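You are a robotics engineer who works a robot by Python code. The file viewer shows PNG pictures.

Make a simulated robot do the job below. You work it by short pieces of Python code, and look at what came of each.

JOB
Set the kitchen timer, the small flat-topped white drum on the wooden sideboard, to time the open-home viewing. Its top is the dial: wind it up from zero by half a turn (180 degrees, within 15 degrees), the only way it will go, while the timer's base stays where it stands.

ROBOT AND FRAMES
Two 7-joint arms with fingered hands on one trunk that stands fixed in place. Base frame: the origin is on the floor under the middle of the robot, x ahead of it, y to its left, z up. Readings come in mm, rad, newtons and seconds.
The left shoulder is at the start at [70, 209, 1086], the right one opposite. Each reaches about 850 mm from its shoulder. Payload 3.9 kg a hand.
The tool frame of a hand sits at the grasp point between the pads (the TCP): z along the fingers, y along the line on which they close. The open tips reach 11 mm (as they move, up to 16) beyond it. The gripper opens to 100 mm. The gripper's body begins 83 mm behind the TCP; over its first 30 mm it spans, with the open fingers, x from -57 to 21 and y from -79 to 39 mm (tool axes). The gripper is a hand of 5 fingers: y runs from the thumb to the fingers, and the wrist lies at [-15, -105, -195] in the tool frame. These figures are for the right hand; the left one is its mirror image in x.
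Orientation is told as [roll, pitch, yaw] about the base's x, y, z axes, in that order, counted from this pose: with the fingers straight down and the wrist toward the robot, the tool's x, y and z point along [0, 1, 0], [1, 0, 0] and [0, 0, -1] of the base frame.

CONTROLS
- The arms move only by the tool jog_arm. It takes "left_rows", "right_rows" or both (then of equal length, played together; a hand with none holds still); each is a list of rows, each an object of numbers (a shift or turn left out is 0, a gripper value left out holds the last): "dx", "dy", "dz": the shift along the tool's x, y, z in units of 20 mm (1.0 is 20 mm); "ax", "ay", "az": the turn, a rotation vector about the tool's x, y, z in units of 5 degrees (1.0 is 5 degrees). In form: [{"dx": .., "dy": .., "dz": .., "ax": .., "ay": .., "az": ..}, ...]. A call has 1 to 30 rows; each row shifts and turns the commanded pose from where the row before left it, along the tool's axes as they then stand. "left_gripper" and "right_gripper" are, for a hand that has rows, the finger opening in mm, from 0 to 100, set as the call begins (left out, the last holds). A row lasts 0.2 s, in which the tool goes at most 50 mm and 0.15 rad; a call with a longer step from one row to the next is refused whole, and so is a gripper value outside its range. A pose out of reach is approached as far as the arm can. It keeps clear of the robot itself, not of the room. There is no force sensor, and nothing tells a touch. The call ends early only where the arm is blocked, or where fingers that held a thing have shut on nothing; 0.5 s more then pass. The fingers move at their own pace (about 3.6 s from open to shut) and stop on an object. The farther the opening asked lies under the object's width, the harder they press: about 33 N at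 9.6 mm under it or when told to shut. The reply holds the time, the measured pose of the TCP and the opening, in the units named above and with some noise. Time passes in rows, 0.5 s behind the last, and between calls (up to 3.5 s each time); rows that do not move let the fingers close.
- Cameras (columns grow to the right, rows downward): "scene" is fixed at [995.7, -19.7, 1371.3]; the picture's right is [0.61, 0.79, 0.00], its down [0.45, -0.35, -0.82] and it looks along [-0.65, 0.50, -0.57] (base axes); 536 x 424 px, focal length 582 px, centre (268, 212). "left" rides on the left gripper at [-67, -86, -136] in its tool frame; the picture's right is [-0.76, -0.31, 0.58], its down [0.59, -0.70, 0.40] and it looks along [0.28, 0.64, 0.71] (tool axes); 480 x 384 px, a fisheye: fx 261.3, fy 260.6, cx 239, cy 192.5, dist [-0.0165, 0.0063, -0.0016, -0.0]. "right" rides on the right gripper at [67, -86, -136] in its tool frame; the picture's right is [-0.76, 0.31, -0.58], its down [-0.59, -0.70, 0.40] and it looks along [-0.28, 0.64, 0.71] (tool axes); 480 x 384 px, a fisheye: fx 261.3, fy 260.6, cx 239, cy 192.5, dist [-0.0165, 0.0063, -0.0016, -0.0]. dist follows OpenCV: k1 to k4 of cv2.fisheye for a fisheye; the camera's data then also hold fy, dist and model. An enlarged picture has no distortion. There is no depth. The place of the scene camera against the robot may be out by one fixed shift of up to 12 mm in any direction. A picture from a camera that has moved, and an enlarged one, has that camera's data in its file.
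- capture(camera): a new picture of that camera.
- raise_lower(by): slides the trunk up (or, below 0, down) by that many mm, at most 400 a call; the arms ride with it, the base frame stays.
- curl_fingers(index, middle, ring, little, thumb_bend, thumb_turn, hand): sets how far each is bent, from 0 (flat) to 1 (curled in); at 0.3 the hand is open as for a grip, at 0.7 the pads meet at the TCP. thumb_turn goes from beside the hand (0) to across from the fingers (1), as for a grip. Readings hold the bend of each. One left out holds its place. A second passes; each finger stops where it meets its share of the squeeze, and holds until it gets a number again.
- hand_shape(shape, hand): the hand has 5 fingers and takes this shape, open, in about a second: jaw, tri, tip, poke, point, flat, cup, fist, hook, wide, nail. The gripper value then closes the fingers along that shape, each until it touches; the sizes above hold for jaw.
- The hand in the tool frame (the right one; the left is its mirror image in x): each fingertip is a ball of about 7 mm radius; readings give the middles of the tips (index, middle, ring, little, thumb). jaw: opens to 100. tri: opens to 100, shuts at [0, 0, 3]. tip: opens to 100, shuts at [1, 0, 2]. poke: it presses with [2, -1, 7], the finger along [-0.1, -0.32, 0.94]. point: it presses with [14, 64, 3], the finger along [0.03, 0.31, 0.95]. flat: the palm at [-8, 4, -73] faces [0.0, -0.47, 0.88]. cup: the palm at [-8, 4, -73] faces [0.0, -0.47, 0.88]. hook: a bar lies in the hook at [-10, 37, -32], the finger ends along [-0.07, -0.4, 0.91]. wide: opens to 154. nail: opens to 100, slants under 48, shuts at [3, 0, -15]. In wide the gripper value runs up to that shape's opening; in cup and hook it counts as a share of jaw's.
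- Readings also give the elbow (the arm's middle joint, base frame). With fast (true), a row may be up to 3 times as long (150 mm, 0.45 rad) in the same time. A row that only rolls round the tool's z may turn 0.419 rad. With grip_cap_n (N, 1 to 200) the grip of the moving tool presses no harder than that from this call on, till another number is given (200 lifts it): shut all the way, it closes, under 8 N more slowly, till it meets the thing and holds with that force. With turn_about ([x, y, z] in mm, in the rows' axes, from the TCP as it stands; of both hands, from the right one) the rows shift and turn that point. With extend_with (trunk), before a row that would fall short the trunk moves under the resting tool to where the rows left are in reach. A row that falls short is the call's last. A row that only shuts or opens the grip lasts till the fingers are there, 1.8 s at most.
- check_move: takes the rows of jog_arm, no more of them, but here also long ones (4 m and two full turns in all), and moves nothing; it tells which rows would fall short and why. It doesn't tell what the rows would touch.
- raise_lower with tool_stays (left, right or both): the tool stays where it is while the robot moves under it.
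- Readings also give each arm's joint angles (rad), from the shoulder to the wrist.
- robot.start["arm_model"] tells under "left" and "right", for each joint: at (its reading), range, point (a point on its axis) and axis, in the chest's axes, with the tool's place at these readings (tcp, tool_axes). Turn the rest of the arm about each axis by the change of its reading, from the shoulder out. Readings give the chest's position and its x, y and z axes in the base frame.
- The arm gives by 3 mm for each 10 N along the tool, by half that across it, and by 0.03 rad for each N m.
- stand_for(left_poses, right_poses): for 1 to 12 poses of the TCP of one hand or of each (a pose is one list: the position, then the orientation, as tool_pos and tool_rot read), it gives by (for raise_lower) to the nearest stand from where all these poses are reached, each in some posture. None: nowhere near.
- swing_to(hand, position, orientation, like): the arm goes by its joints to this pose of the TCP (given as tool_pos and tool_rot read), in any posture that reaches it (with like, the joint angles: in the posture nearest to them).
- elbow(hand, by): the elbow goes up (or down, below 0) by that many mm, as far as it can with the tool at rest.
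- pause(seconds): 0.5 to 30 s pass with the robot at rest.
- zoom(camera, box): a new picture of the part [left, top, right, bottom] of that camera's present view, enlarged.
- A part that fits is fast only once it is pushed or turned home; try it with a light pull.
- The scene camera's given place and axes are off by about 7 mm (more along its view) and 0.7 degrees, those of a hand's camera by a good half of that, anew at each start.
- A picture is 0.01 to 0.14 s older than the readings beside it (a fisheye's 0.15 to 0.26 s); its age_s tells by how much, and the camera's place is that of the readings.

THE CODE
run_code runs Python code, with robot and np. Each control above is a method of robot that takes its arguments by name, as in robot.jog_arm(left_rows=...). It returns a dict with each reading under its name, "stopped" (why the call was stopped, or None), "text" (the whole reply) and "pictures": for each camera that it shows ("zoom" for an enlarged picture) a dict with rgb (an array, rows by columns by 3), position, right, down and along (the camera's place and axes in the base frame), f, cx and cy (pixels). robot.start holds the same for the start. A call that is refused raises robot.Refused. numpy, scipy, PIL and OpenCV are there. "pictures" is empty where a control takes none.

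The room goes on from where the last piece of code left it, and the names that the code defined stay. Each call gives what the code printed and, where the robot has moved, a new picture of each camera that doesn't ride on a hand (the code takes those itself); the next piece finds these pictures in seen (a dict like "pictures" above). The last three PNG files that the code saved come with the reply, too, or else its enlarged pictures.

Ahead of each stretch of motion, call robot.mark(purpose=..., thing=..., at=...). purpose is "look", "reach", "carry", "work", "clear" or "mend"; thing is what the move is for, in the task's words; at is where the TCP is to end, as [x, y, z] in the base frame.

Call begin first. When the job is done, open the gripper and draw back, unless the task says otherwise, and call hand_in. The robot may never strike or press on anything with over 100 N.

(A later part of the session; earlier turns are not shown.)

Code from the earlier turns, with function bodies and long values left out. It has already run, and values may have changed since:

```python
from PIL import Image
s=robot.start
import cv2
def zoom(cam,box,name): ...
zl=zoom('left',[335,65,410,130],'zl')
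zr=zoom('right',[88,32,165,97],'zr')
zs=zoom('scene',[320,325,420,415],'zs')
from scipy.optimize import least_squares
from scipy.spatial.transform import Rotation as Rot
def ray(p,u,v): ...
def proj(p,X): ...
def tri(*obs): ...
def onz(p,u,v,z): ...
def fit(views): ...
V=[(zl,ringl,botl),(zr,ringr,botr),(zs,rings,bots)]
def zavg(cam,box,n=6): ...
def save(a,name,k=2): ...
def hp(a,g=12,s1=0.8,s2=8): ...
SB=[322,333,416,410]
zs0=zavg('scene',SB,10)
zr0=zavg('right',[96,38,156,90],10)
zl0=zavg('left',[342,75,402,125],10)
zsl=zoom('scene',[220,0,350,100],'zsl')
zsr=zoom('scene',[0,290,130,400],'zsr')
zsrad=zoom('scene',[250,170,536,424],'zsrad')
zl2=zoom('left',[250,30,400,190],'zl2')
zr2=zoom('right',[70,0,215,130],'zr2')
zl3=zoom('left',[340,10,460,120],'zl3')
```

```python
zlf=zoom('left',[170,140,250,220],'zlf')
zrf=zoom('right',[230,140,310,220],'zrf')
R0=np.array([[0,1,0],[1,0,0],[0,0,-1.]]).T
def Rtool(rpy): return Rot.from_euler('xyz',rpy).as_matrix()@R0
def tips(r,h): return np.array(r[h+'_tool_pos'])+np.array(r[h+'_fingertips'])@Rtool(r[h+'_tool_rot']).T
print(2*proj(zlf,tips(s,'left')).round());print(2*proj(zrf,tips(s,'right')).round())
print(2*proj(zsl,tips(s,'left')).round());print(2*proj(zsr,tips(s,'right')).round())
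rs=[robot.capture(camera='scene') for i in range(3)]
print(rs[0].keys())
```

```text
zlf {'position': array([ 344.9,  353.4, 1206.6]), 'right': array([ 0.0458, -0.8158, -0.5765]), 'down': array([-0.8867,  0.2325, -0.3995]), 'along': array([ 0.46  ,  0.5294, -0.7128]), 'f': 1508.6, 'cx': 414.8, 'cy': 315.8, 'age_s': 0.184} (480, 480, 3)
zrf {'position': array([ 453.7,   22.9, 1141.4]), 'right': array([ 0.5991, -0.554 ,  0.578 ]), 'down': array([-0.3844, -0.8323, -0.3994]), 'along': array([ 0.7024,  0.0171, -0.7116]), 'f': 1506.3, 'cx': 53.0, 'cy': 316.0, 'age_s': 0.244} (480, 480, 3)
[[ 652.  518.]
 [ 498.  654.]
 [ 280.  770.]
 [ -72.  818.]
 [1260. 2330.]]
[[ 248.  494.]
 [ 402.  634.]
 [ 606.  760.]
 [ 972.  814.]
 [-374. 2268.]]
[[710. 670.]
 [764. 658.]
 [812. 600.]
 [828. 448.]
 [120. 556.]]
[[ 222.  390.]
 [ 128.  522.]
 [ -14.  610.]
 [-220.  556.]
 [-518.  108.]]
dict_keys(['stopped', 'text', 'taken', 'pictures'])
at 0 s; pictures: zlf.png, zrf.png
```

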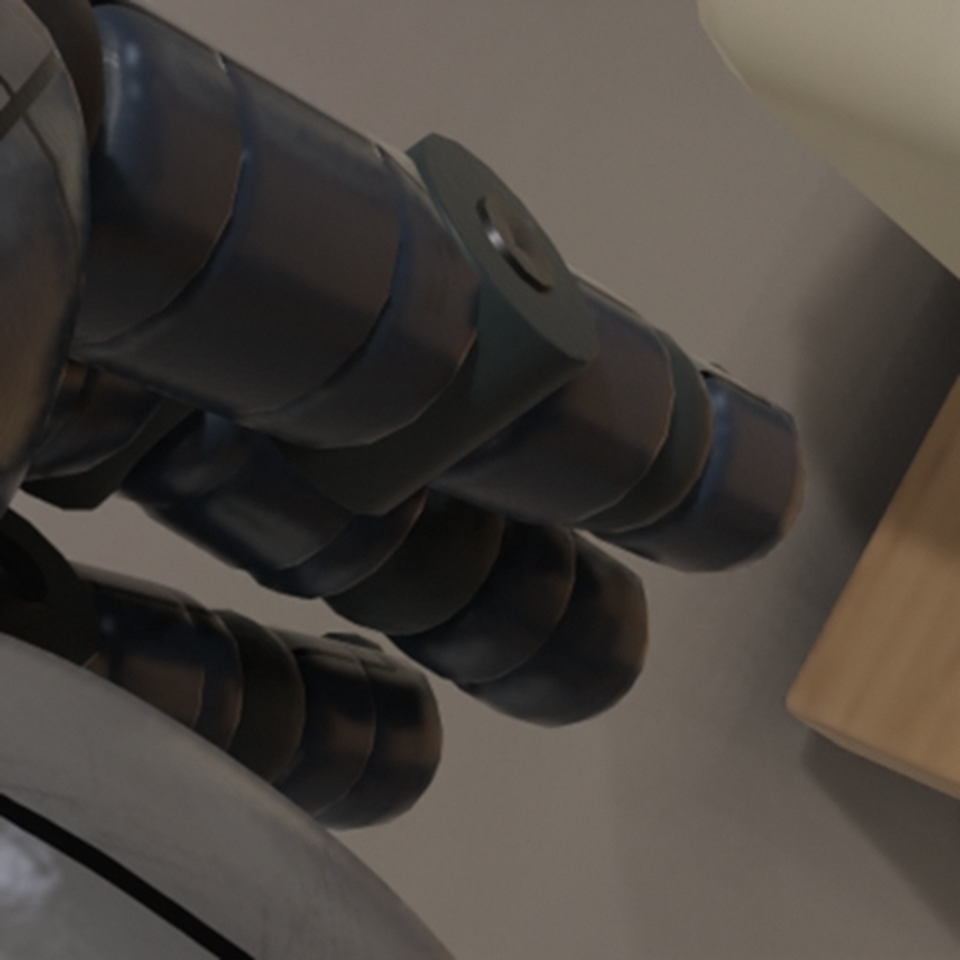

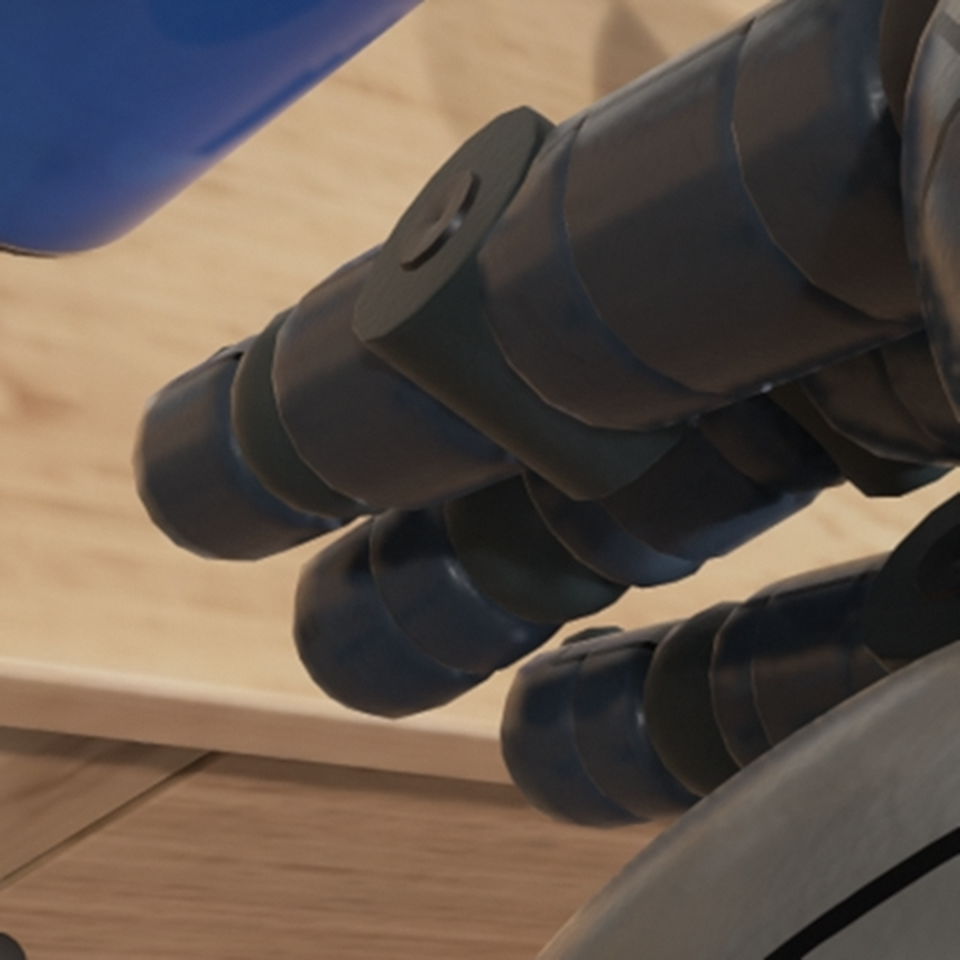

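```python
for n,c in dict(zl='L',zl2='L',zl3='L',zlf='L',zl0='L',p0left='L',zr='R',zr2='R',zrf='R',zr0='R',p0right='R',zs='S',zsl='S',zsr='S',zsrad='S',zs0='S',ps='S').items(): globals()[n]['cam']=c
def corr(p,e):
    q=dict(p); A=np.stack([p['right'],p['down'],p['along']],1)
    q['position']=p['position']+A@e[:3]; B=A@Rot.from_rotvec(e[3:]).as_matrix()
    q['right'],q['down'],q['along']=B.T; return q
TL,TR=tips(s,'left'),tips(s,'right')
known=[(zlf,703,472,TL[0]),(zlf,550,626,TL[1]),(zlf,342,730,TL[2]),(zrf,235,459,TR[0]),(zrf,393,616,TR[1]),(zrf,601,727,TR[2]),
(zsl,783,632,TL[0]),(zsl,187,529,TL[4]),(zsl,838,620,TL[1]),(zsr,358,383,TR[0]),(zsr,262,530,TR[1]),(zsr,127,617,TR[2])]
pts={'knobR':[(zl,149,416),(zr,648,253),(zs,994,263)],
'knobL':[(zl,35,597),(zr,380,100),(zsrad,653,507)],
'dTL':[(zl2,328,424),(zr2,446,120),(zsrad,721,352)],
'dTR':[(zl2,425,273),(zr2,660,268),(zsrad,769,491)],
'dBL':[(zl2,357,484),(zr2,430,225),(zsrad,708,418)],
'dBR':[(zl2,448,339),(zr2,634,355),(zsrad,753,559)],
'gTR':[(zl2,288,465),(zr2,361,38),(zsrad,707,289)],
'gTL':[(zl2,90,772),(zsrad,636,82)],
'gBL':[(zl2,220,908),(zsrad,603,290)],
'gBR':[(zl2,385,653),(zr2,328,382)],
'pap1':[(zl,628,365),(zr,885,842)],
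'pap2':[(zl2,854,206),(zr2,898,829)],
'pap3':[(zl2,869,174),(zr2,927,841)],
'candle':[(zl3,514,391),(zr2,855,654),(zsrad,260,662)],
}
ticks=[(zl0,491,636,20),(zl0,371,660,15),(zl0,602,569,25),(zl0,278,640,10),(zr0,337,505,20),(zr0,426,599,25),(zr0,549,662,30),(zr0,663,682,35),(zs0,464,602,40),(zs0,324,529,35),(zs0,625,615,45),(zs0,760,560,50)]
names=list(pts)
def unpack(x):
    E={c:x[6*i:6*i+6] for i,c in enumerate('LRS')}; return E,x[18:24],dict(zip(names,x[24:].reshape(-1,3)))
def rr(p,u,v,X,E):
    q=corr(p,E[p['cam']]); d=(X-q['position'])@q['along']
    return (proj(q,X)[0]-np.array([u,v])/2)*d/q['f']
def res(x):
    E,T,P=unpack(x); out=[]
    for c in 'LRS': out+=list(E[c][:3]/(8 if c=='S' else 2.5))+list(E[c][3:]/np.radians(.5 if c=='S' else .3))
    for p,u,v,X in known: out+=list(rr(p,u,v,X,E)/.8)
    for n in names:
        for p,u,v in pts[n]: out+=list(rr(p,u,v,P[n],E)/.5)
    for p,u,v,m in ticks:
        a=np.radians(T[4]+6*m); out+=list(rr(p,u,v,np.array([T[0]+T[2]*np.cos(a),T[1]+T[2]*np.sin(a),T[3]]),E)/.4)
    out+=[(P[k][2]-T[5])/.3 for k in('pap1','pap2','pap3')]
    for a,b in [('dTL','dTR'),('dBL','dBR'),('gTL','gTR'),('gBL','gBR'),('knobL','knobR')]: out.append((P[a][2]-P[b][2])/.3)
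    for a,b in [('dTL','dBL'),('dTR','dBR'),('gTL','gBL'),('gTR','gBR')]: out+=list((P[a][:2]-P[b][:2])/.5)
    return np.array(out)
x0=np.concatenate([np.zeros(18),[696,330,30.5,842,60,807],np.concatenate([tri(*[(p,u/2,v/2) for p,u,v in pts[n]])[0] for n in names])])
sol=least_squares(res,x0,x_scale='jac'); E,T,P=unpack(sol.x)
np.set_printoptions(suppress=True,precision=3,linewidth=150)
print(np.sqrt(np.mean(sol.fun**2)),np.abs(sol.fun).max()); print({c:(e[:3].round(1),np.degrees(e[3:]).round(2)) for c,e in E.items()})
print(T, np.sqrt(np.diag(np.linalg.inv(sol.jac.T@sol.jac)))[18:24])
for n in names: d=P[n][:2]-T[:2]; print(n,P[n].round(1),'r',np.hypot(*d).round(1),'az',np.degrees(np.arctan2(d[1],d[0])).round())
C=lambda p:corr(p,E[p['cam']])
print('top',tri((C(zl0),420/2,378/2),(C(zr0),580/2,378/2),(C(zs0),553/2,212/2)))
print(fit([(C(p),a,b) for p,a,b in V]))
```

```text
0.5192320380775161 1.8714714078906358
{'L': (array([-3.4,  2.4, -1.7]), array([-0.07, -0.08, -0.02])), 'R': (array([-0.3,  1.8,  2.3]), array([-0.03,  0.32, -0.04])), 'S': (array([-12.2,  -1.7,   1.8]), array([-0.45, -0.13,  0.67]))}
[703.642 333.422  31.471 835.359  61.091 798.214] [0.709 0.685 0.183 0.812 0.341 1.357]
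knobR [739.5 372.2 863.6] r 52.8 az 47.0
knobL [702.5 401.2 863.6] r 67.8 az 91.0
dTL [705.3 420.2 929.3] r 86.8 az 89.0
dTR [757.3 379.4 929.3] r 70.6 az 41.0
dBL [705.3 420.1 898.6] r 86.7 az 89.0
dBR [757.4 379.3 898.7] r 70.6 az 40.0
gTR [686.2 434.1 935.8] r 102.2 az 100.0
gTL [583.9 514.6 935.9] r 217.1 az 123.0
gBL [583.8 514.5 827.6] r 217.1 az 124.0
gBR [685.8 434.3 827.6] r 102.4 az 100.0
pap1 [764.5 284.1 798.3] r 78.3 az -39.0
pap2 [849.1 232.3 798.2] r 177.2 az -35.0
pap3 [863.3 223.4 798.1] r 193.9 az -35.0
candle [715.4 207.2 938.7] r 126.7 az -85.0
top (array([703.6, 332.9, 860.1]), [0.6, 0.8, 0.3])
(array([703.3, 333.2,  31.1, 833.6, 802.1]), np.float64(0.9))
at 0 s; pictures: none, as the robot has not moved
```

```python
robot.mark(purpose='reach',thing="kitchen timer's dial",at=[703.5,333.3,847])
r=robot.hand_shape(shape='tri',hand='left'); print(r['text'])
zt=zoom('scene',[220,0,350,100],'zt')
p=robot.capture(camera='left')['pictures']['left']; save(p['rgb'],'left')
```

```text
clock: 0.9
left_tool_pos: [393.4, 451.6, 1070.7]
left_tool_rot: [0.0, 0.0, 0.441]
left_opening: 99.6
left_shape: tri
left_bend: [0.31, 0.3, 0.9, 0.91, 0.29, 0.98]
left_fingertips: [[-7.7, 54.8, -0.2], [9.0, 56.5, 3.9], [23.7, -15.3, -35.7], [35.2, -13.9, -41.6], [0.7, -58.2, 2.9]]
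left_joint angles: [2.96, -0.347, -0.97, 2.136, 1.169, -0.89, -0.754]
left_elbow: [137.7, 133.3, 1356.8]
right_tool_pos: [559.4, 0.2, 1005.7]
right_tool_rot: [0.0, -0.001, 0.44]
right_opening: 100.2
right_shape: jaw
right_bend: [0.3, 0.3, 0.3, 0.3, 0.3, 0.98]
right_fingertips: [[5.7, 55.0, 0.6], [-10.8, 57.3, 3.9], [-27.7, 56.5, 0.2], [-42.4, 52.4, -21.1], [-0.1, -57.1, 2.9]]
right_joint angles: [2.489, 0.396, 0.822, 1.768, 1.735, 0.799, -2.63]
right_elbow: [252.8, -300.6, 1291.4]
trunk travel left (down, up): [-728.0, 112.0]
chest position: [0.1, -0.2, 1086.1]
chest axes: [[1.0, 0.0, 0.0], [0.0, 1.0, 0.0], [0.0, 0.0, 1.0]]
zt {'position': array([ 995.7,  -19.7, 1371.3]), 'right': array([0.612, 0.791, 0.   ]), 'down': array([ 0.453, -0.35 , -0.82 ]), 'along': array([-0.649,  0.502, -0.572]), 'f': 2401.5, 'cx': 197.9, 'cy': 874.1, 'age_s': 0.023} (424, 536, 3)
at 1 s; pictures: scene, zt.png, left.png
```

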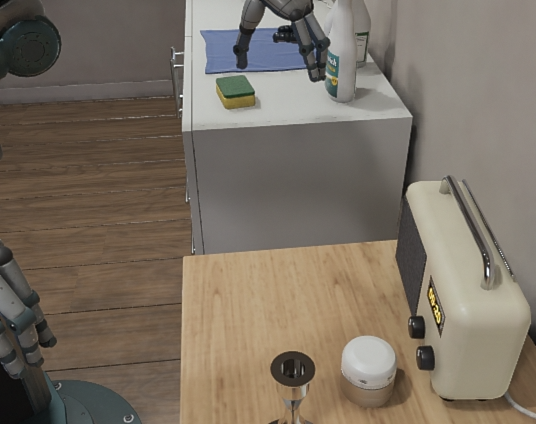

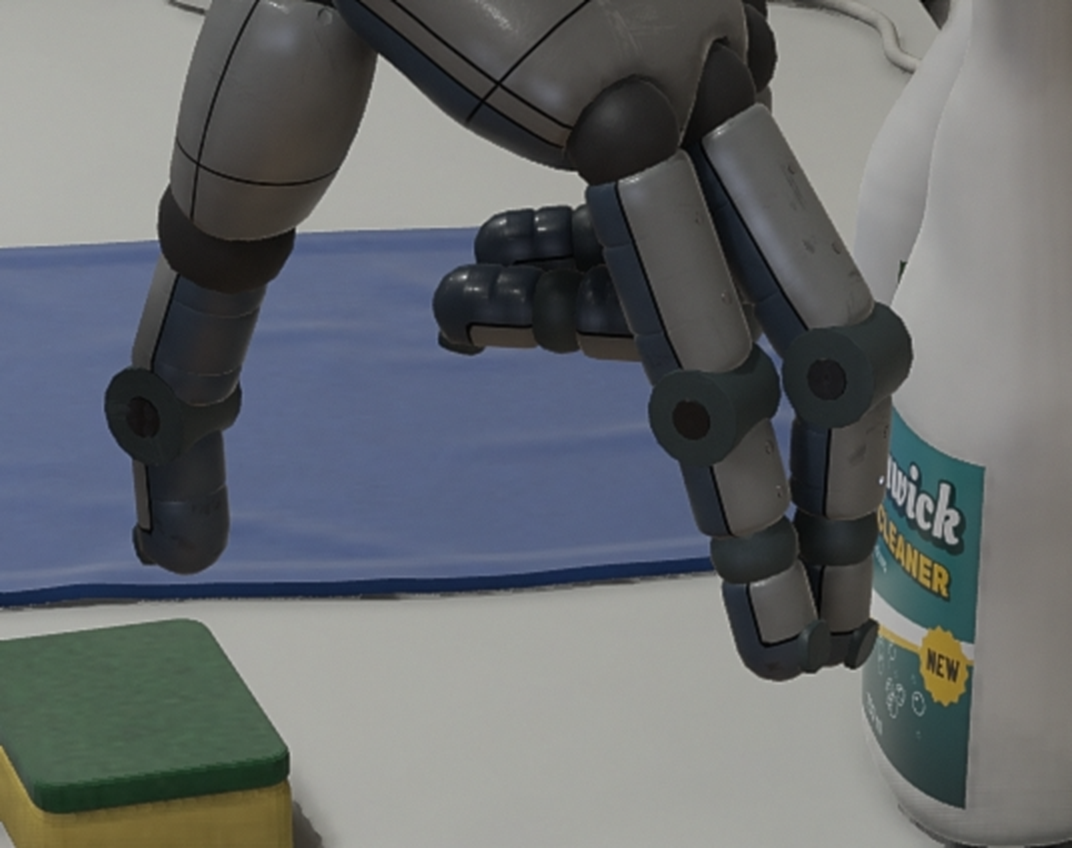

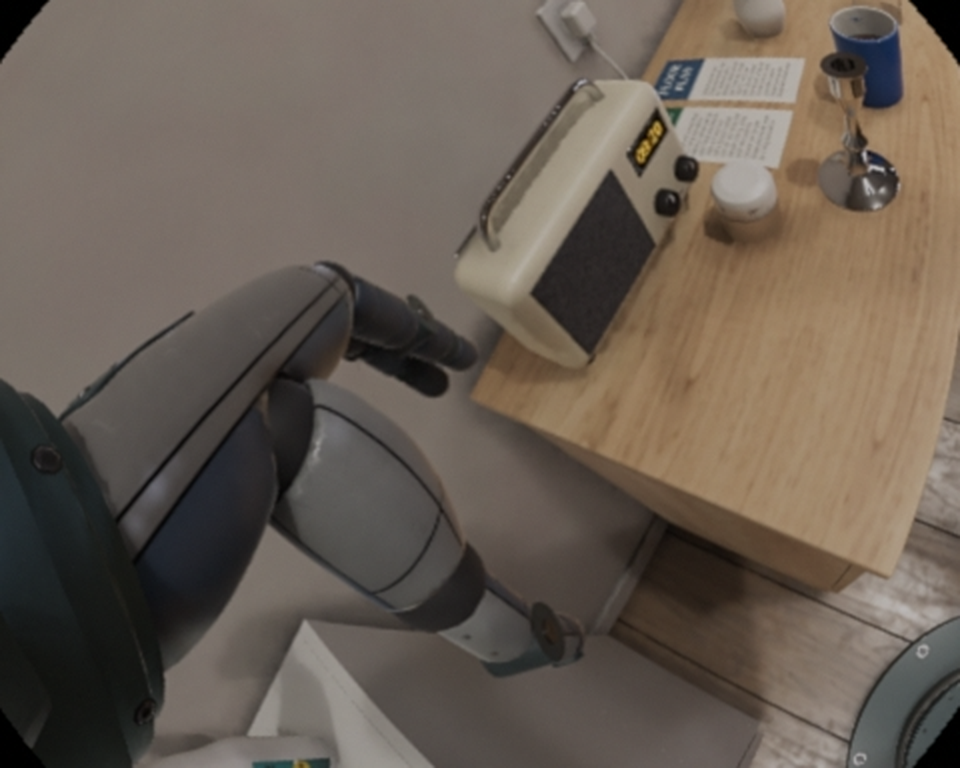

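```python
last=r
zt['cam']='S'
def ontoolx(p,u,v,x,r):
    o,d=ray(C(p),u/2,v/2); R=Rtool(r['left_tool_rot']); o=R.T@(o-r['left_tool_pos']); d=R.T@d
    return (o+d*(x-o[0])/d[0]).round(1)
for n,u,v,x in [('thumbIP',175,405,0),('thumbMCP',225,235,0),('thenar',280,60,2),('idxPIP',715,402,-10),('idxDIP',755,548,-8),('idxMCP',625,135,-12),('midPIP',848,365,9),('midDIP',838,533,9),('ringDIP',557,308,25)]: print(n,ontoolx(zt,u,v,x,r))
Cx=np.array([703.5,333.3]); nrm=np.array([np.cos(np.radians(51.9)),np.sin(np.radians(51.9))]); tan=np.array([-nrm[1],nrm[0]])
def Rg(psi,tilt): return Rot.from_euler('z',psi,degrees=True).as_matrix()@R0@Rot.from_euler('y',tilt,degrees=True).as_matrix()
print(Rg(0,15)@np.array([15,-105,-195]))
def hand(op):
    k=(100-op)/2
    return {'thumb':([0,-58+k,3],8.5),'thIP':([0,-60+.75*k,-24],13),'thMCP':([0,-52+.45*k,-58],13),'thenar':([2,-45,-88],20),
    'idx':([-8,55-k,1],8),'idxDIP':([-8,52-.75*k,-16],8),'idxPIP':([-10,44-.45*k,-40],12),'mid':([9,57-k,4],8),'midDIP':([9,58-.75*k,-14],8),'midmid':([9,59-.6*k,-28],8.5),'midPIP':([9,60-.45*k,-44],12),
    'ringPIP':([29,30,-35],12),'litPIP':([45,22,-42],12),'litMCP':([45,8,-78],13),'hypo':([38,-25,-100],19),'hypo2':([30,-50,-118],24),
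    'flange':([15,-62,-140],42),'wrist':([15,-105,-195],55),'cam':([-67,-86,-136],28)}
def clear(X):
    d=X[:2]-Cx; n,t,z=d@nrm,d@tan,X[2]; out={}
    q=np.abs([n-114,t-92,z-878])-np.array([45,125,78])+12; out['radio']=np.linalg.norm(np.maximum(q,0))+min(q.max(),0)-12
    out['handle']=np.linalg.norm([n-114,max(abs(t-92)-90,0),max(z-982,0)])-6
    for nm,t0 in(('kR',-4.5),('kL',42.8)): out[nm]=np.hypot(max(52.6-n,0),max(np.hypot(t-t0,z-856)-15,0))
    out['candle']=np.hypot(max(np.linalg.norm(X[:2]-[715.4,207.2])-22,0),max(z-939,0))
    return out
for tilt in (10,15,20):
  for psi in (15,10,5,0,-20,-40,-60,-75,-80,-85,-90):
    R=Rg(psi,tilt); L=[]
    for n,(c,rad) in hand(78).items():
        for o,v in clear(np.r_[Cx,847]+R@np.array(c)).items(): L.append((round(v-rad),n,o))
    w=np.r_[Cx,847]+R@np.array([15,-105,-195])
    print(tilt,psi,sorted(L)[:3],'reach',np.linalg.norm(w-[70,209,1086]).round())
```

```text
thumbIP [  0.  -59.1 -18.3]
thumbMCP [  0.  -48.5 -48.4]
thenar [  2.  -38.5 -77.2]
idxPIP [-10.   43.6 -37.6]
idxDIP [ -8.   50.3 -14.3]
idxMCP [-12.   28.3 -77.6]
midPIP [  9.   58.1 -39.6]
midDIP [  9.   57.6 -12. ]
ringDIP [ 25.   -0.1 -35.5]
[-105.     -35.981  192.238]
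10 15 [(3, 'mid', 'kR'), (3, 'midDIP', 'kR'), (10, 'midmid', 'kR')] reach 545.0
10 10 [(6, 'mid', 'kR'), (7, 'midDIP', 'kR'), (10, 'ringPIP', 'kR')] reach 542.0
10 5 [(10, 'mid', 'kR'), (10, 'ringPIP', 'kR'), (11, 'midDIP', 'kR')] reach 541.0
10 0 [(11, 'ringPIP', 'kR'), (13, 'mid', 'kR'), (14, 'litPIP', 'radio')] reach 541.0
10 -20 [(15, 'litPIP', 'radio'), (16, 'litPIP', 'kR'), (18, 'ringPIP', 'kR')] reach 549.0
10 -40 [(21, 'litPIP', 'radio'), (22, 'litPIP', 'kR'), (26, 'litMCP', 'radio')] reach 571.0
10 -60 [(23, 'hypo', 'radio'), (23, 'hypo2', 'radio'), (24, 'thIP', 'kL')] reach 602.0
10 -75 [(12, 'thIP', 'kL'), (13, 'flange', 'radio'), (14, 'hypo2', 'radio')] reach 630.0
10 -80 [(8, 'thIP', 'kL'), (10, 'flange', 'radio'), (12, 'hypo2', 'radio')] reach 639.0
10 -85 [(5, 'thIP', 'kL'), (7, 'flange', 'radio'), (9, 'hypo2', 'radio')] reach 648.0
10 -90 [(2, 'thIP', 'kL'), (4, 'flange', 'radio'), (7, 'thumb', 'kL')] reach 657.0
15 15 [(3, 'mid', 'kR'), (4, 'midDIP', 'kR'), (12, 'midmid', 'kR')] reach 547.0
15 10 [(6, 'mid', 'kR'), (8, 'midDIP', 'kR'), (13, 'ringPIP', 'kR')] reach 543.0
15 5 [(9, 'mid', 'kR'), (13, 'midDIP', 'kR'), (13, 'ringPIP', 'kR')] reach 540.0
15 0 [(13, 'mid', 'kR'), (14, 'ringPIP', 'kR'), (17, 'midDIP', 'kR')] reach 538.0
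15 -20 [(19, 'litPIP', 'radio'), (20, 'litPIP', 'kR'), (22, 'ringPIP', 'kR')] reach 540.0
15 -40 [(25, 'litPIP', 'radio'), (26, 'litPIP', 'kR'), (32, 'ringPIP', 'kR')] reach 557.0
15 -60 [(26, 'thIP', 'kL'), (26, 'thumb', 'kL'), (31, 'hypo', 'radio')] reach 586.0
15 -75 [(13, 'thIP', 'kL'), (15, 'thumb', 'kL'), (20, 'flange', 'radio')] reach 613.0
15 -80 [(10, 'thIP', 'kL'), (12, 'thumb', 'kL'), (16, 'flange', 'radio')] reach 622.0
15 -85 [(6, 'thIP', 'kL'), (9, 'thumb', 'kL'), (12, 'flange', 'radio')] reach 632.0
15 -90 [(3, 'thIP', 'kL'), (7, 'thumb', 'kL'), (8, 'flange', 'radio')] reach 642.0
20 15 [(2, 'mid', 'kR'), (6, 'midDIP', 'kR'), (14, 'midmid', 'kR')] reach 550.0
20 10 [(5, 'mid', 'kR'), (10, 'midDIP', 'kR'), (16, 'ringPIP', 'kR')] reach 544.0
20 5 [(9, 'mid', 'kR'), (14, 'midDIP', 'kR'), (17, 'ringPIP', 'kR')] reach 540.0
20 0 [(13, 'mid', 'kR'), (18, 'midDIP', 'kR'), (18, 'ringPIP', 'kR')] reach 536.0
20 -20 [(24, 'litPIP', 'radio'), (25, 'litPIP', 'kR'), (25, 'ringPIP', 'kR')] reach 531.0
20 -40 [(30, 'litPIP', 'radio'), (31, 'litPIP', 'kR'), (35, 'ringPIP', 'kR')] reach 543.0
20 -60 [(26, 'thumb', 'kL'), (28, 'thIP', 'kL'), (40, 'hypo', 'radio')] reach 570.0
20 -75 [(15, 'thIP', 'kL'), (15, 'thumb', 'kL'), (27, 'flange', 'radio')] reach 597.0
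20 -80 [(11, 'thIP', 'kL'), (12, 'thumb', 'kL'), (22, 'flange', 'radio')] reach 606.0
20 -85 [(7, 'thIP', 'kL'), (9, 'thumb', 'kL'), (17, 'flange', 'radio')] reach 616.0
20 -90 [(4, 'thIP', 'kL'), (7, 'thumb', 'kL'), (12, 'flange', 'radio')] reach 627.0
at 1 s; pictures: none, as the robot has not moved
```

```python
from scipy.spatial.transform import Slerp
def rows_from(p,R,poses):
    out=[]
    for q,Q in poses:
        d=R.T@(q-p)/20; a=np.degrees(Rot.from_matrix(R.T@Q).as_rotvec())/5
        out.append(dict(zip(['dx','dy','dz','ax','ay','az'],map(float,np.r_[d,a])))); p,R=q,Q
    return out
def ease(n,ramp=3):
    w=np.array([min(1,(i+1)/(ramp+1),(n-i)/(ramp+1)) for i in range(n)]); return np.cumsum(w)/w.sum()
def bez(Ps,t):
    Ps=[np.array(p,float) for p in Ps]
    while len(Ps)>1: Ps=[(1-t)*a+t*b for a,b in zip(Ps,Ps[1:])]
    return Ps[0]
def minclear(p,R,op):
    return sorted((round(v-rad),n,o) for n,(c,rad) in hand(op).items() for o,v in clear(p+R@np.array(c)).items())[:2]
TILT=20;PSI0=8
cp=np.array(last['left_tool_pos']);cR=Rtool(last['left_tool_rot'])
hov=np.array([704,332,885.])
sl=Slerp([0,1],Rot.from_matrix([cR,Rg(PSI0,TILT)]))
app=[(bez([cp,[540,385,1050],[700,330,975],hov],t),sl(min(1,t*1.1)).as_matrix()) for t in ease(16)]
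for p,R in app: print(p.round(),minclear(p,R,80),round(clear(p+R@np.array([-67,-86,-136]))['candle']))
g=np.array([704,332,848.]); print(clear(g+Rg(PSI0,TILT)@np.array([-67,-86,-136])))
test=app+[(g,Rg(PSI0,TILT))]+[(g,Rg(a,TILT)) for a in np.linspace(PSI0,-86,11)[1:]]
print(robot.check_move(left_rows=rows_from(cp,cR,test))['text'])
```

```text
[ 402.  448. 1069.] [(180, 'mid', 'radio'), (182, 'idx', 'radio')] 454
[ 419.  440. 1067.] [(168, 'mid', 'radio'), (171, 'idx', 'radio')] 437
[ 444.  429. 1061.] [(151, 'mid', 'radio'), (157, 'idx', 'radio')] 411
[ 478.  415. 1053.] [(133, 'mid', 'radio'), (142, 'idx', 'radio')] 376
[ 511.  401. 1043.] [(120, 'mid', 'radio'), (129, 'idx', 'radio')] 341
[ 543.  388. 1031.] [(105, 'mid', 'radio'), (114, 'idx', 'radio')] 307
[ 574.  377. 1018.] [(90, 'mid', 'radio'), (99, 'idx', 'radio')] 274
[ 602.  366. 1004.] [(74, 'mid', 'radio'), (84, 'idx', 'radio')] 242
[628. 357. 988.] [(59, 'mid', 'radio'), (69, 'idx', 'radio')] 211
[651. 349. 971.] [(45, 'mid', 'radio'), (54, 'midDIP', 'radio')] 182
[670. 342. 954.] [(33, 'mid', 'radio'), (39, 'midDIP', 'radio')] 155
[686. 337. 935.] [(28, 'mid', 'radio'), (29, 'midDIP', 'radio')] 129
[697. 334. 915.] [(24, 'mid', 'radio'), (26, 'midDIP', 'radio')] 106
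[702. 332. 900.] [(22, 'mid', 'radio'), (25, 'litPIP', 'radio')] 91
[704. 332. 890.] [(20, 'mid', 'kR'), (22, 'mid', 'radio')] 82
[704. 332. 885.] [(16, 'mid', 'kR'), (21, 'mid', 'radio')] 78
{'radio': np.float64(207.77105521082856), 'handle': np.float64(247.58670379257322), 'kR': np.float64(208.50446889556673), 'kL': np.float64(216.08887790460702), 'candle': np.float64(61.046871598461145)}
every row is in reach
left fingertips at the last pose, as now bent (base frame): [[702.0, 276.0, 846.0], [719.0, 275.0, 848.0], [715.0, 347.0, 890.0], [723.0, 346.0, 900.0], [702.0, 389.0, 846.0]]
at 1 s; pictures: scene
```

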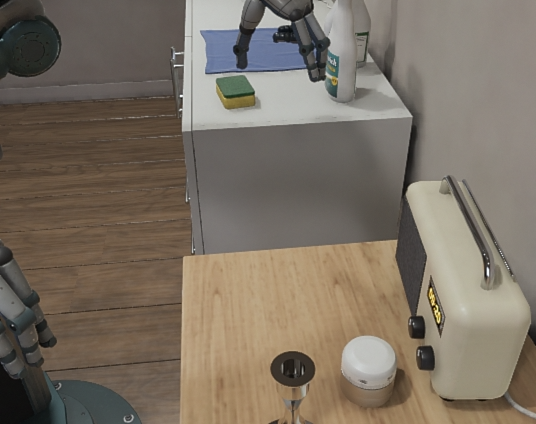

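```python
zs0b=zavg('scene',SB,16); RB=[96,38,156,90]; zr0b=zavg('right',RB,16)
robot.mark(purpose='reach',thing="kitchen timer's dial",at=[704,332,848])
r=robot.jog_arm(left_rows=rows_from(cp,cR,app),left_gripper=78); print(r['text']); last=r; r1=r
cp,cR=app[-1]
p1=robot.capture(camera='left')['pictures']['left']; save(p1['rgb'],'left')
q1=robot.capture(camera='right')['pictures']['right']; save(q1['rgb'],'right')
zs1=zoom('scene',[300,290,450,410],'zs1')
```

```text
clock: 4.5
left_tool_pos: [704.1, 332.1, 885.3]
left_tool_rot: [0.348, 0.002, 0.137]
left_opening: 77.3
left_shape: tri
left_bend: [0.38, 0.39, 0.94, 0.96, 0.39, 0.99]
left_fingertips: [[-9.4, 46.1, 3.4], [8.8, 45.8, 2.9], [23.7, -16.9, -40.9], [32.8, -16.5, -49.3], [-0.1, -45.9, 2.4]]
left_joint angles: [2.121, -0.272, -0.541, 1.255, 0.592, -0.429, -0.164]
left_elbow: [324.4, 147.0, 1212.1]
right_tool_pos: [559.5, 0.3, 1005.7]
right_tool_rot: [0.0, -0.001, 0.44]
right_opening: 100.2
right_shape: jaw
right_bend: [0.3, 0.3, 0.3, 0.3, 0.3, 0.98]
right_fingertips: [[5.7, 55.0, 0.6], [-10.8, 57.3, 3.9], [-27.7, 56.5, 0.2], [-42.4, 52.4, -21.1], [-0.1, -57.1, 2.9]]
right_joint angles: [2.489, 0.396, 0.822, 1.768, 1.735, 0.799, -2.63]
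right_elbow: [252.8, -300.6, 1291.4]
left joints allow a turn about the tool's z of: [1.047, 0.0]
trunk travel left (down, up): [-728.0, 112.0]
chest position: [0.2, -0.2, 1086.0]
chest axes: [[1.0, 0.0, -0.0001], [0.0, 1.0, 0.0], [0.0001, 0.0, 1.0]]
zs1 {'position': array([ 995.7,  -19.7, 1371.3]), 'right': array([0.612, 0.791, 0.   ]), 'down': array([ 0.453, -0.35 , -0.82 ]), 'along': array([-0.649,  0.502, -0.572]), 'f': 2058.0, 'cx': -110.1, 'cy': -275.6, 'age_s': 0.047} (424, 536, 3)
at 4 s; pictures: scene, left.png, right.png, zs1.png
```

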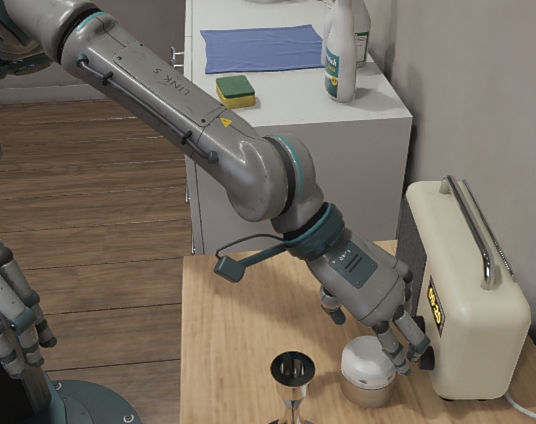

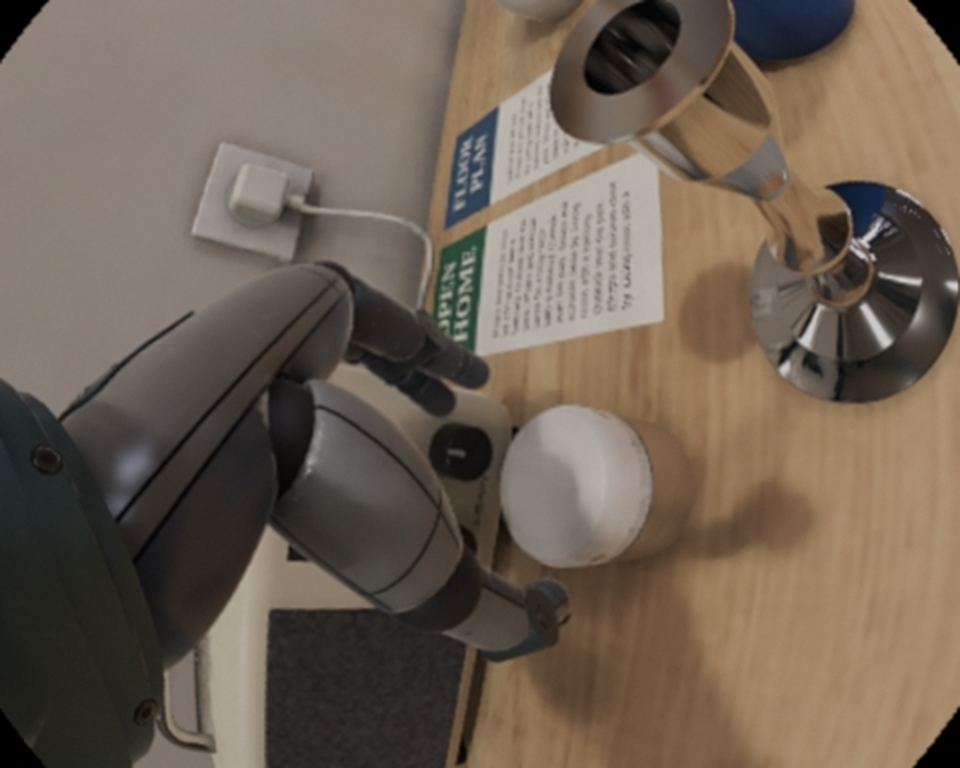

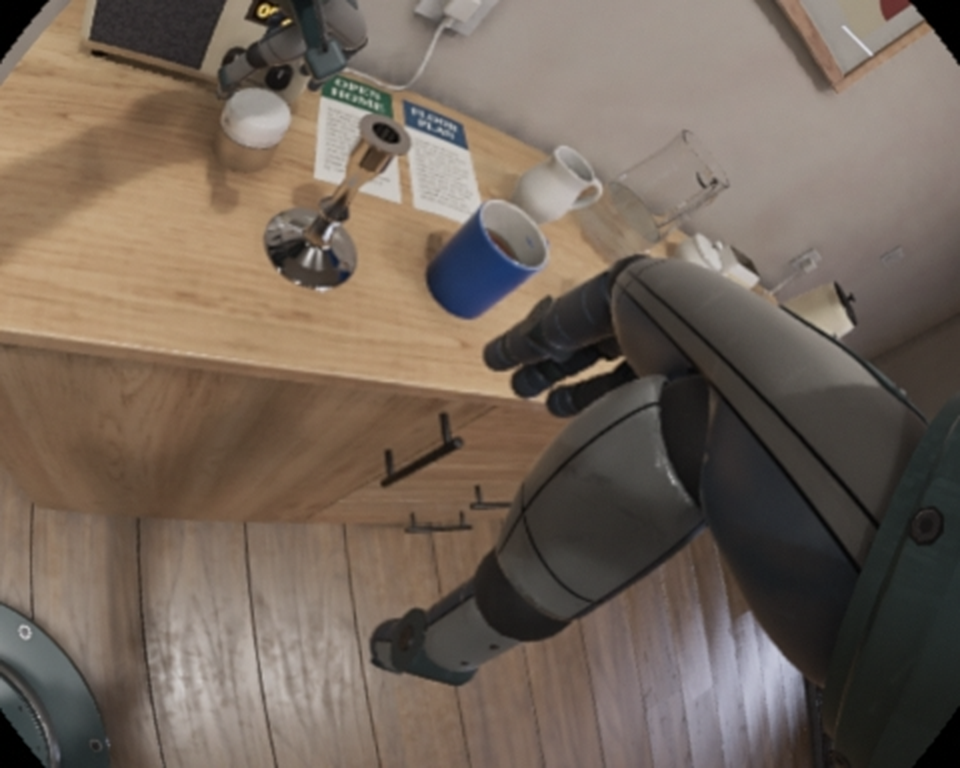

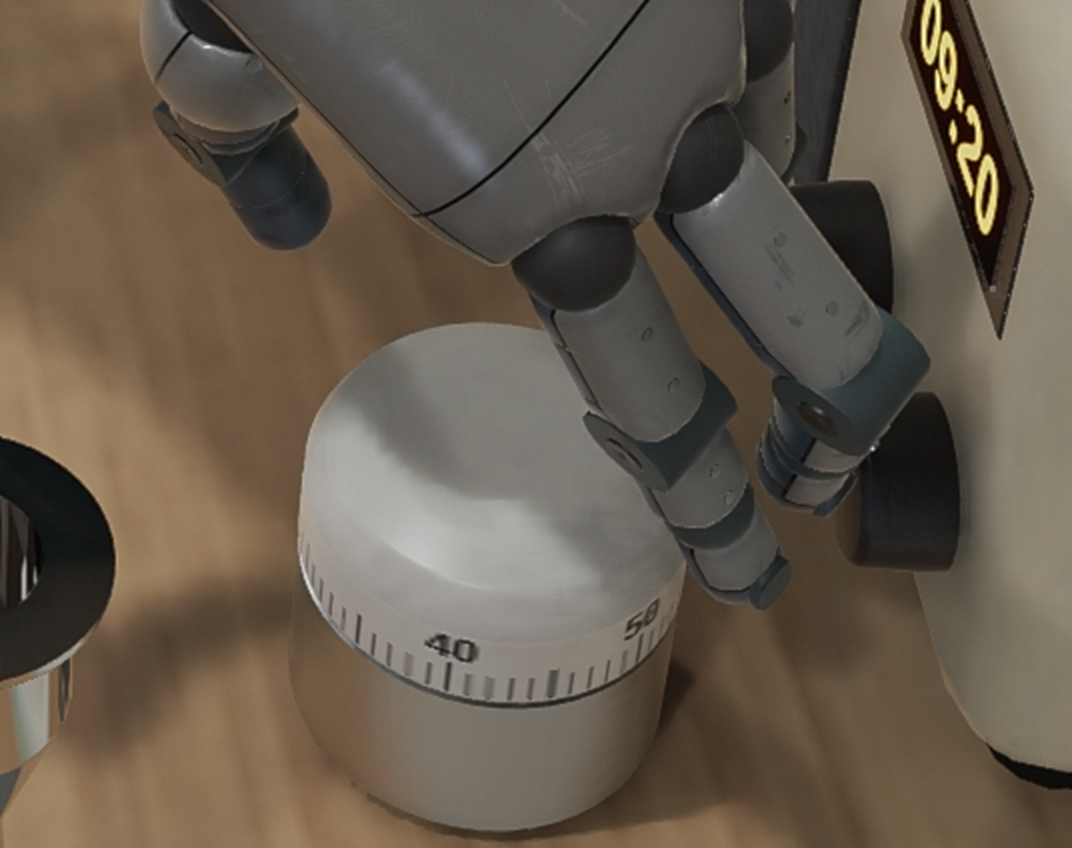

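```python
zl1=zoom('left',[200,160,360,300],'zl1'); zr1=zoom('right',[98,20,170,92],'zr1')
zl1['cam']='L';zr1['cam']='R';zs1['cam']='S'
T1=tips(r1,'left')
def tick(m,T=None):
    T=globals()['T'] if T is None else T
    a=np.radians(T[4]+6*m); return np.array([T[0]+T[2]*np.cos(a),T[1]+T[2]*np.sin(a),T[3]])
for p in (zl1,zr1,zs1): print((2*proj(C(p),T1[[0,1,4]])).round().tolist(),(2*proj(C(p),np.array([tick(m) for m in (20,25,30,35,40)]))).round().tolist(),(2*proj(C(p),np.array([P['knobR'],P['pap1']]))).round().tolist())
```

```text
zl1 {'position': array([635.5, 211.6, 989. ]), 'right': array([-0.234, -0.551, -0.801]), 'down': array([-0.792,  0.585, -0.171]), 'along': array([ 0.563,  0.595, -0.574]), 'f': 688.2, 'cx': 110.1, 'cy': 121.9, 'age_s': 0.172} (480, 480, 3)
zr1 {'position': array([ 453.8,   23. , 1141.4]), 'right': array([ 0.599, -0.554,  0.578]), 'down': array([-0.384, -0.832, -0.399]), 'along': array([ 0.702,  0.017, -0.712]), 'f': 986.6, 'cx': 744.5, 'cy': 892.0, 'age_s': 0.232} (480, 480, 3)
[[216.0, 207.0], [122.0, 280.0], [409.0, 862.0]] [[607.0, 739.0], [682.0, 658.0], [709.0, 534.0], [680.0, 411.0], [609.0, 332.0]] [[168.0, 428.0], [745.0, 64.0]]
[[763.0, 455.0], [717.0, 355.0], [313.0, 404.0]] [[328.0, 610.0], [396.0, 679.0], [488.0, 727.0], [574.0, 743.0], [632.0, 724.0]] [[580.0, 348.0], [812.0, 924.0]]
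[[735.0, 555.0], [802.0, 460.0], [287.0, 197.0]] [[353.0, 427.0], [305.0, 489.0], [305.0, 568.0], [356.0, 642.0], [447.0, 691.0]] [[844.0, 444.0], [534.0, 1109.0]]
at 4 s; pictures: zl1.png, zr1.png
```

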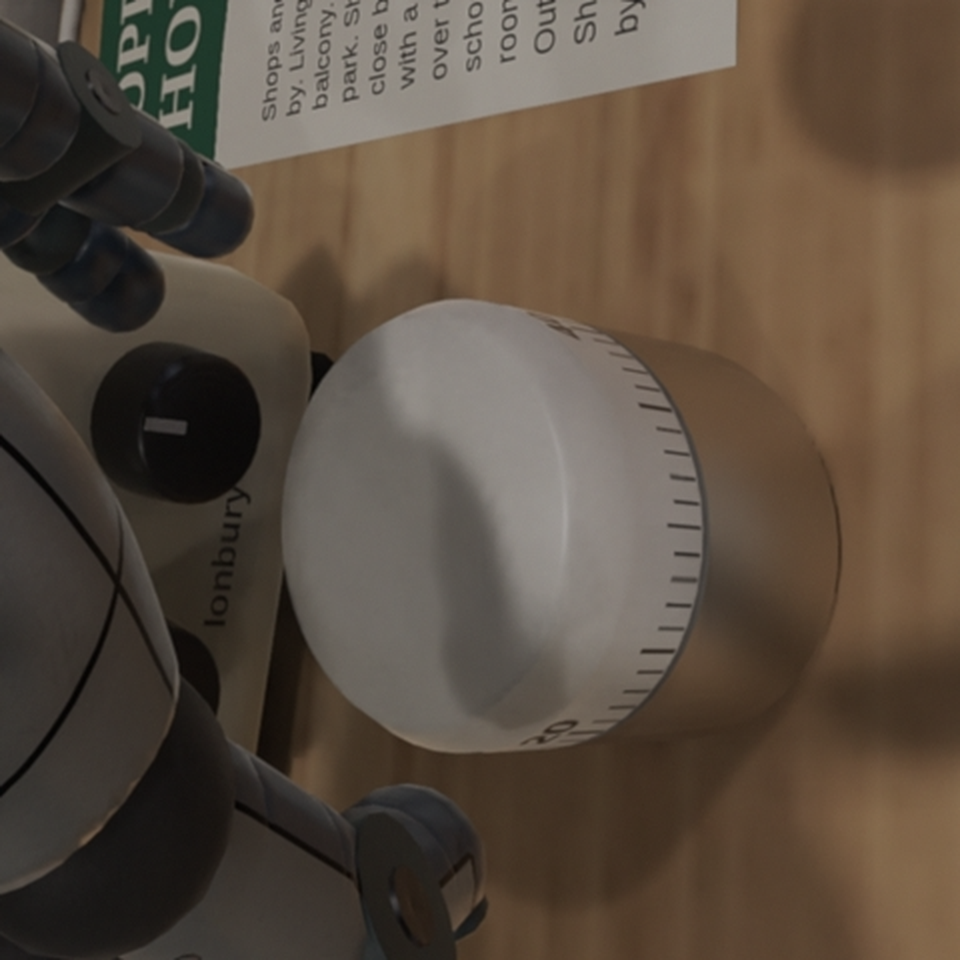

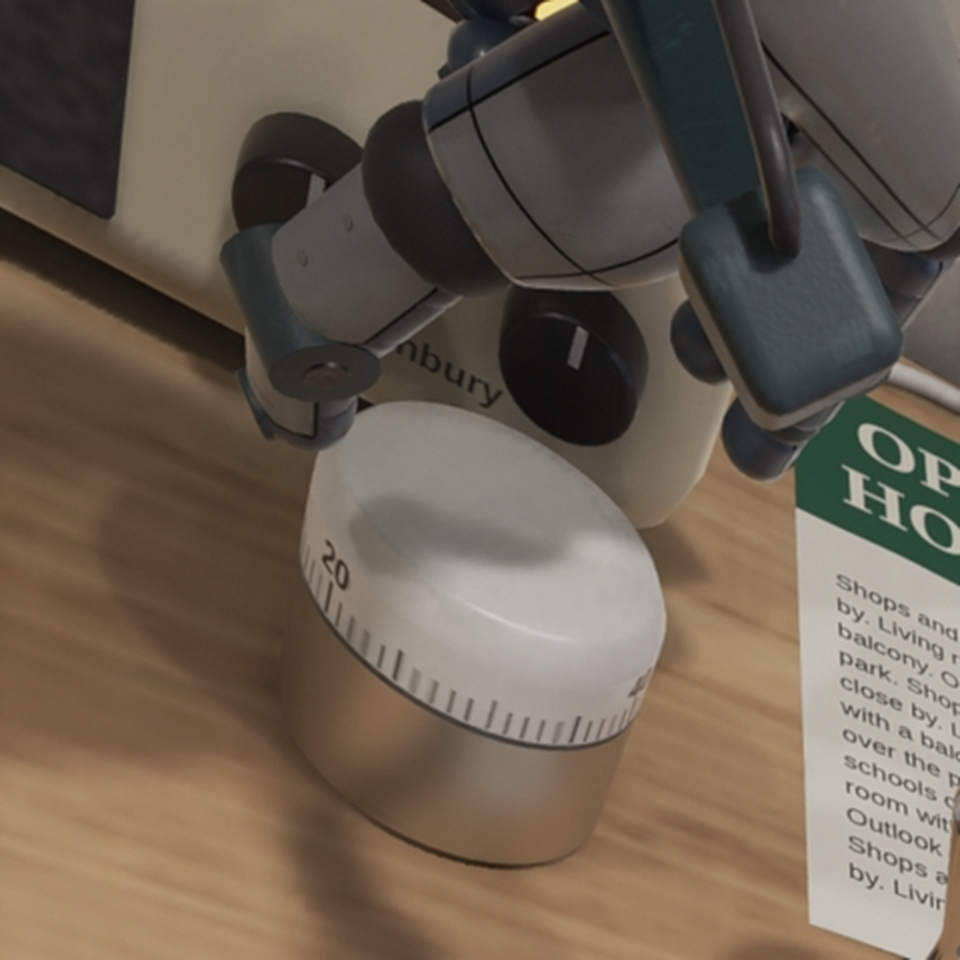

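```python
known+=[(zl1,208,212,T1[0]),(zl1,121,288,T1[1]),(zr1,764,438,T1[0]),(zr1,712,341,T1[1]),(zr1,308,399,T1[4]),(zs1,285,204,T1[4]),(zs1,737,558,T1[0]),(zs1,806,468,T1[1])]
ticks+=[(zl1,672,651,25),(zl1,701,526,30),(zl1,671,408,35),(zl1,596,732,20),(zl1,603,332,40)]
pts['knobR'].append((zl1,165,426)); pts['pap1'].append((zl1,736,66))
sol=least_squares(res,sol.x,x_scale='jac'); E,T,P=unpack(sol.x)
print(np.sqrt(np.mean(sol.fun**2)),np.abs(sol.fun).max()); print({c:(e[:3].round(1),np.degrees(e[3:]).round(2)) for c,e in E.items()})
print(T, np.sqrt(np.diag(np.linalg.inv(sol.jac.T@sol.jac)))[18:24])
print([rr(*k,E).round(1).tolist() for k in known])
print('top',tri((C(zl0),420/2,378/2),(C(zr0),580/2,378/2),(C(zs0),553/2,212/2)))
print(fit([(C(p),a,b) for p,a,b in V])); print(P['knobR'],P['knobL'])
print((T1-r1['left_tool_pos']))
# profile overlay
im=cv2.resize(np.clip(zr0b['avg'],0,255).astype(np.uint8),None,fx=2,fy=2,interpolation=cv2.INTER_CUBIC); zr0b['cam']='R'; zs0b['cam']='S'
a=np.radians(np.arange(0,360,3))
for dz,rad,col in((0,T[2],(255,0,0)),(10,T[2],(0,255,0)),(18,T[2]-.5,(0,0,255)),(24,T[2]-6,(255,0,255))):
    for u,v in 2*proj(C(zr0b),np.stack([T[0]+rad*np.cos(a),T[1]+rad*np.sin(a),0*a+T[3]+dz],1)): cv2.circle(im,(int(u),int(v)),1,col,-1)
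Image.fromarray(im).save('a.png')
```

```text
0.6782262596876437 3.424286458873459
{'L': (array([-2. ,  1.6, -4.1]), array([-0.19, -0.25, -0.03])), 'R': (array([0.2, 1.8, 3.1]), array([-0.07,  0.26, -0.02])), 'S': (array([-12.6,  -0.9,   2.2]), array([-0.4 , -0.11,  0.74]))}
[703.565 332.633  31.406 835.485  61.246 798.087] [0.336 0.389 0.152 0.45  0.289 0.945]
[[-0.5, 1.0], [-0.3, -0.3], [-0.8, 0.3], [-0.0, 0.2], [-0.2, -0.8], [-0.3, 0.4], [0.3, 0.0], [-0.2, -0.6], [-0.0, -0.2], [-0.3, 0.8], [0.4, -0.5], [0.2, -0.2], [0.3, -0.4], [-0.5, -1.1], [-0.6, 2.7], [0.5, 2.0], [0.2, 0.1], [0.7, -1.3], [0.2, -0.7], [-0.1, -1.5]]
top (array([703.6, 332.1, 860.2]), [0.6, 0.8, 0.5])
(array([703.2, 332.5,  31.1, 833.7, 802.2]), np.float64(0.9))
[739.47  371.486 863.658] [702.613 400.387 863.659]
[[ 46.704  -1.311  -6.494]
 [ 44.106  15.43    0.183]
 [-17.787   5.958  46.564]
 [-18.146  11.653  57.563]
 [-45.573  -5.552  -2.198]]
at 4 s; pictures: a.png
```

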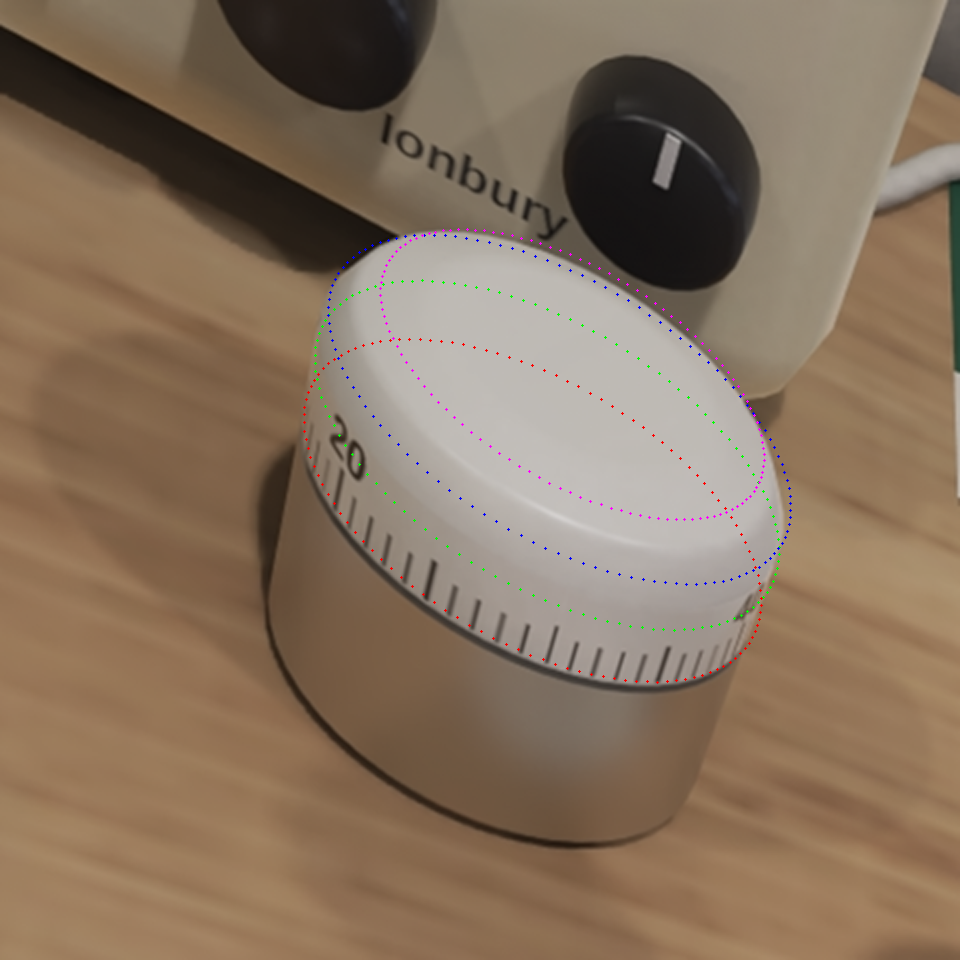

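```python
Cx=np.array([703.5,332.6])
g=np.array([702.7,331.7,850.])
robot.mark(purpose='reach',thing="kitchen timer's dial",at=g.tolist())
path=[(cp+(g-cp)*t,cR) for t in ease(4,1)]
r=robot.jog_arm(left_rows=rows_from(cp,cR,path)); cp=g
def show(r): print({k:r[k] for k in('stopped','clock','left_tool_pos','left_tool_rot','left_opening','left_fingertips','left_joint angles','chest position')})
show(r); r2=r
zs2=zoom('scene',[300,290,450,410],'zs2')
if r['stopped'] is None and np.linalg.norm(np.array(r['left_tool_pos'])-g)<2:
    r=robot.jog_arm(left_rows=[{'dz':0}],left_gripper=54); show(r); r3=r
zs3=zoom('scene',[300,290,450,410],'zs3'); zl3_=zoom('left',[170,160,330,320],'zl3'); zr3=zoom('right',[98,20,170,92],'zr3')
```

```text
{'stopped': None, 'clock': 5.7, 'left_tool_pos': [703.6, 330.7, 849.7], 'left_tool_rot': [0.348, 0.002, 0.137], 'left_opening': 77.3, 'left_fingertips': [[-9.4, 46.1, 3.4], [8.8, 45.8, 2.9], [23.7, -16.9, -40.9], [32.8, -16.5, -49.3], [-0.1, -45.9, 2.4]], 'left_joint angles': [2.059, -0.267, -0.532, 1.253, 0.581, -0.358, -0.171], 'chest position': [0.2, -0.1, 1086.0]}
zs2 {'position': array([ 995.7,  -19.7, 1371.3]), 'right': array([0.612, 0.791, 0.   ]), 'down': array([ 0.453, -0.35 , -0.82 ]), 'along': array([-0.649,  0.502, -0.572]), 'f': 2058.0, 'cx': -110.1, 'cy': -275.6, 'age_s': 0.021} (424, 536, 3)
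{'stopped': None, 'clock': 7.0, 'left_tool_pos': [703.8, 330.6, 850.2], 'left_tool_rot': [0.348, 0.002, 0.137], 'left_opening': 54.3, 'left_fingertips': [[-8.8, 32.5, 3.9], [9.0, 33.6, 5.0], [22.9, -19.3, -46.2], [30.6, -17.9, -54.9], [1.2, -35.9, 2.9]], 'left_joint angles': [2.059, -0.267, -0.532, 1.253, 0.581, -0.36, -0.173], 'chest position': [0.3, -0.2, 1086.0]}
zs3 {'position': array([ 995.7,  -19.7, 1371.3]), 'right': array([0.612, 0.791, 0.   ]), 'down': array([ 0.453, -0.35 , -0.82 ]), 'along': array([-0.649,  0.502, -0.572]), 'f': 2058.0, 'cx': -110.1, 'cy': -275.6, 'age_s': 0.017} (424, 536, 3)
zl3 {'position': array([632.9, 210.3, 954.4]), 'right': array([-0.234, -0.551, -0.801]), 'down': array([-0.792,  0.586, -0.172]), 'along': array([ 0.564,  0.594, -0.574]), 'f': 689.2, 'cx': 204.2, 'cy': 91.5, 'age_s': 0.175} (480, 480, 3)
zr3 {'position': array([ 453.9,   23. , 1141.4]), 'right': array([ 0.599, -0.554,  0.578]), 'down': array([-0.385, -0.832, -0.399]), 'along': array([ 0.702,  0.017, -0.712]), 'f': 986.6, 'cx': 744.5, 'cy': 892.0, 'age_s': 0.236} (480, 480, 3)
at 7 s; pictures: scene, zs3.png, zl3.png, zr3.png
```

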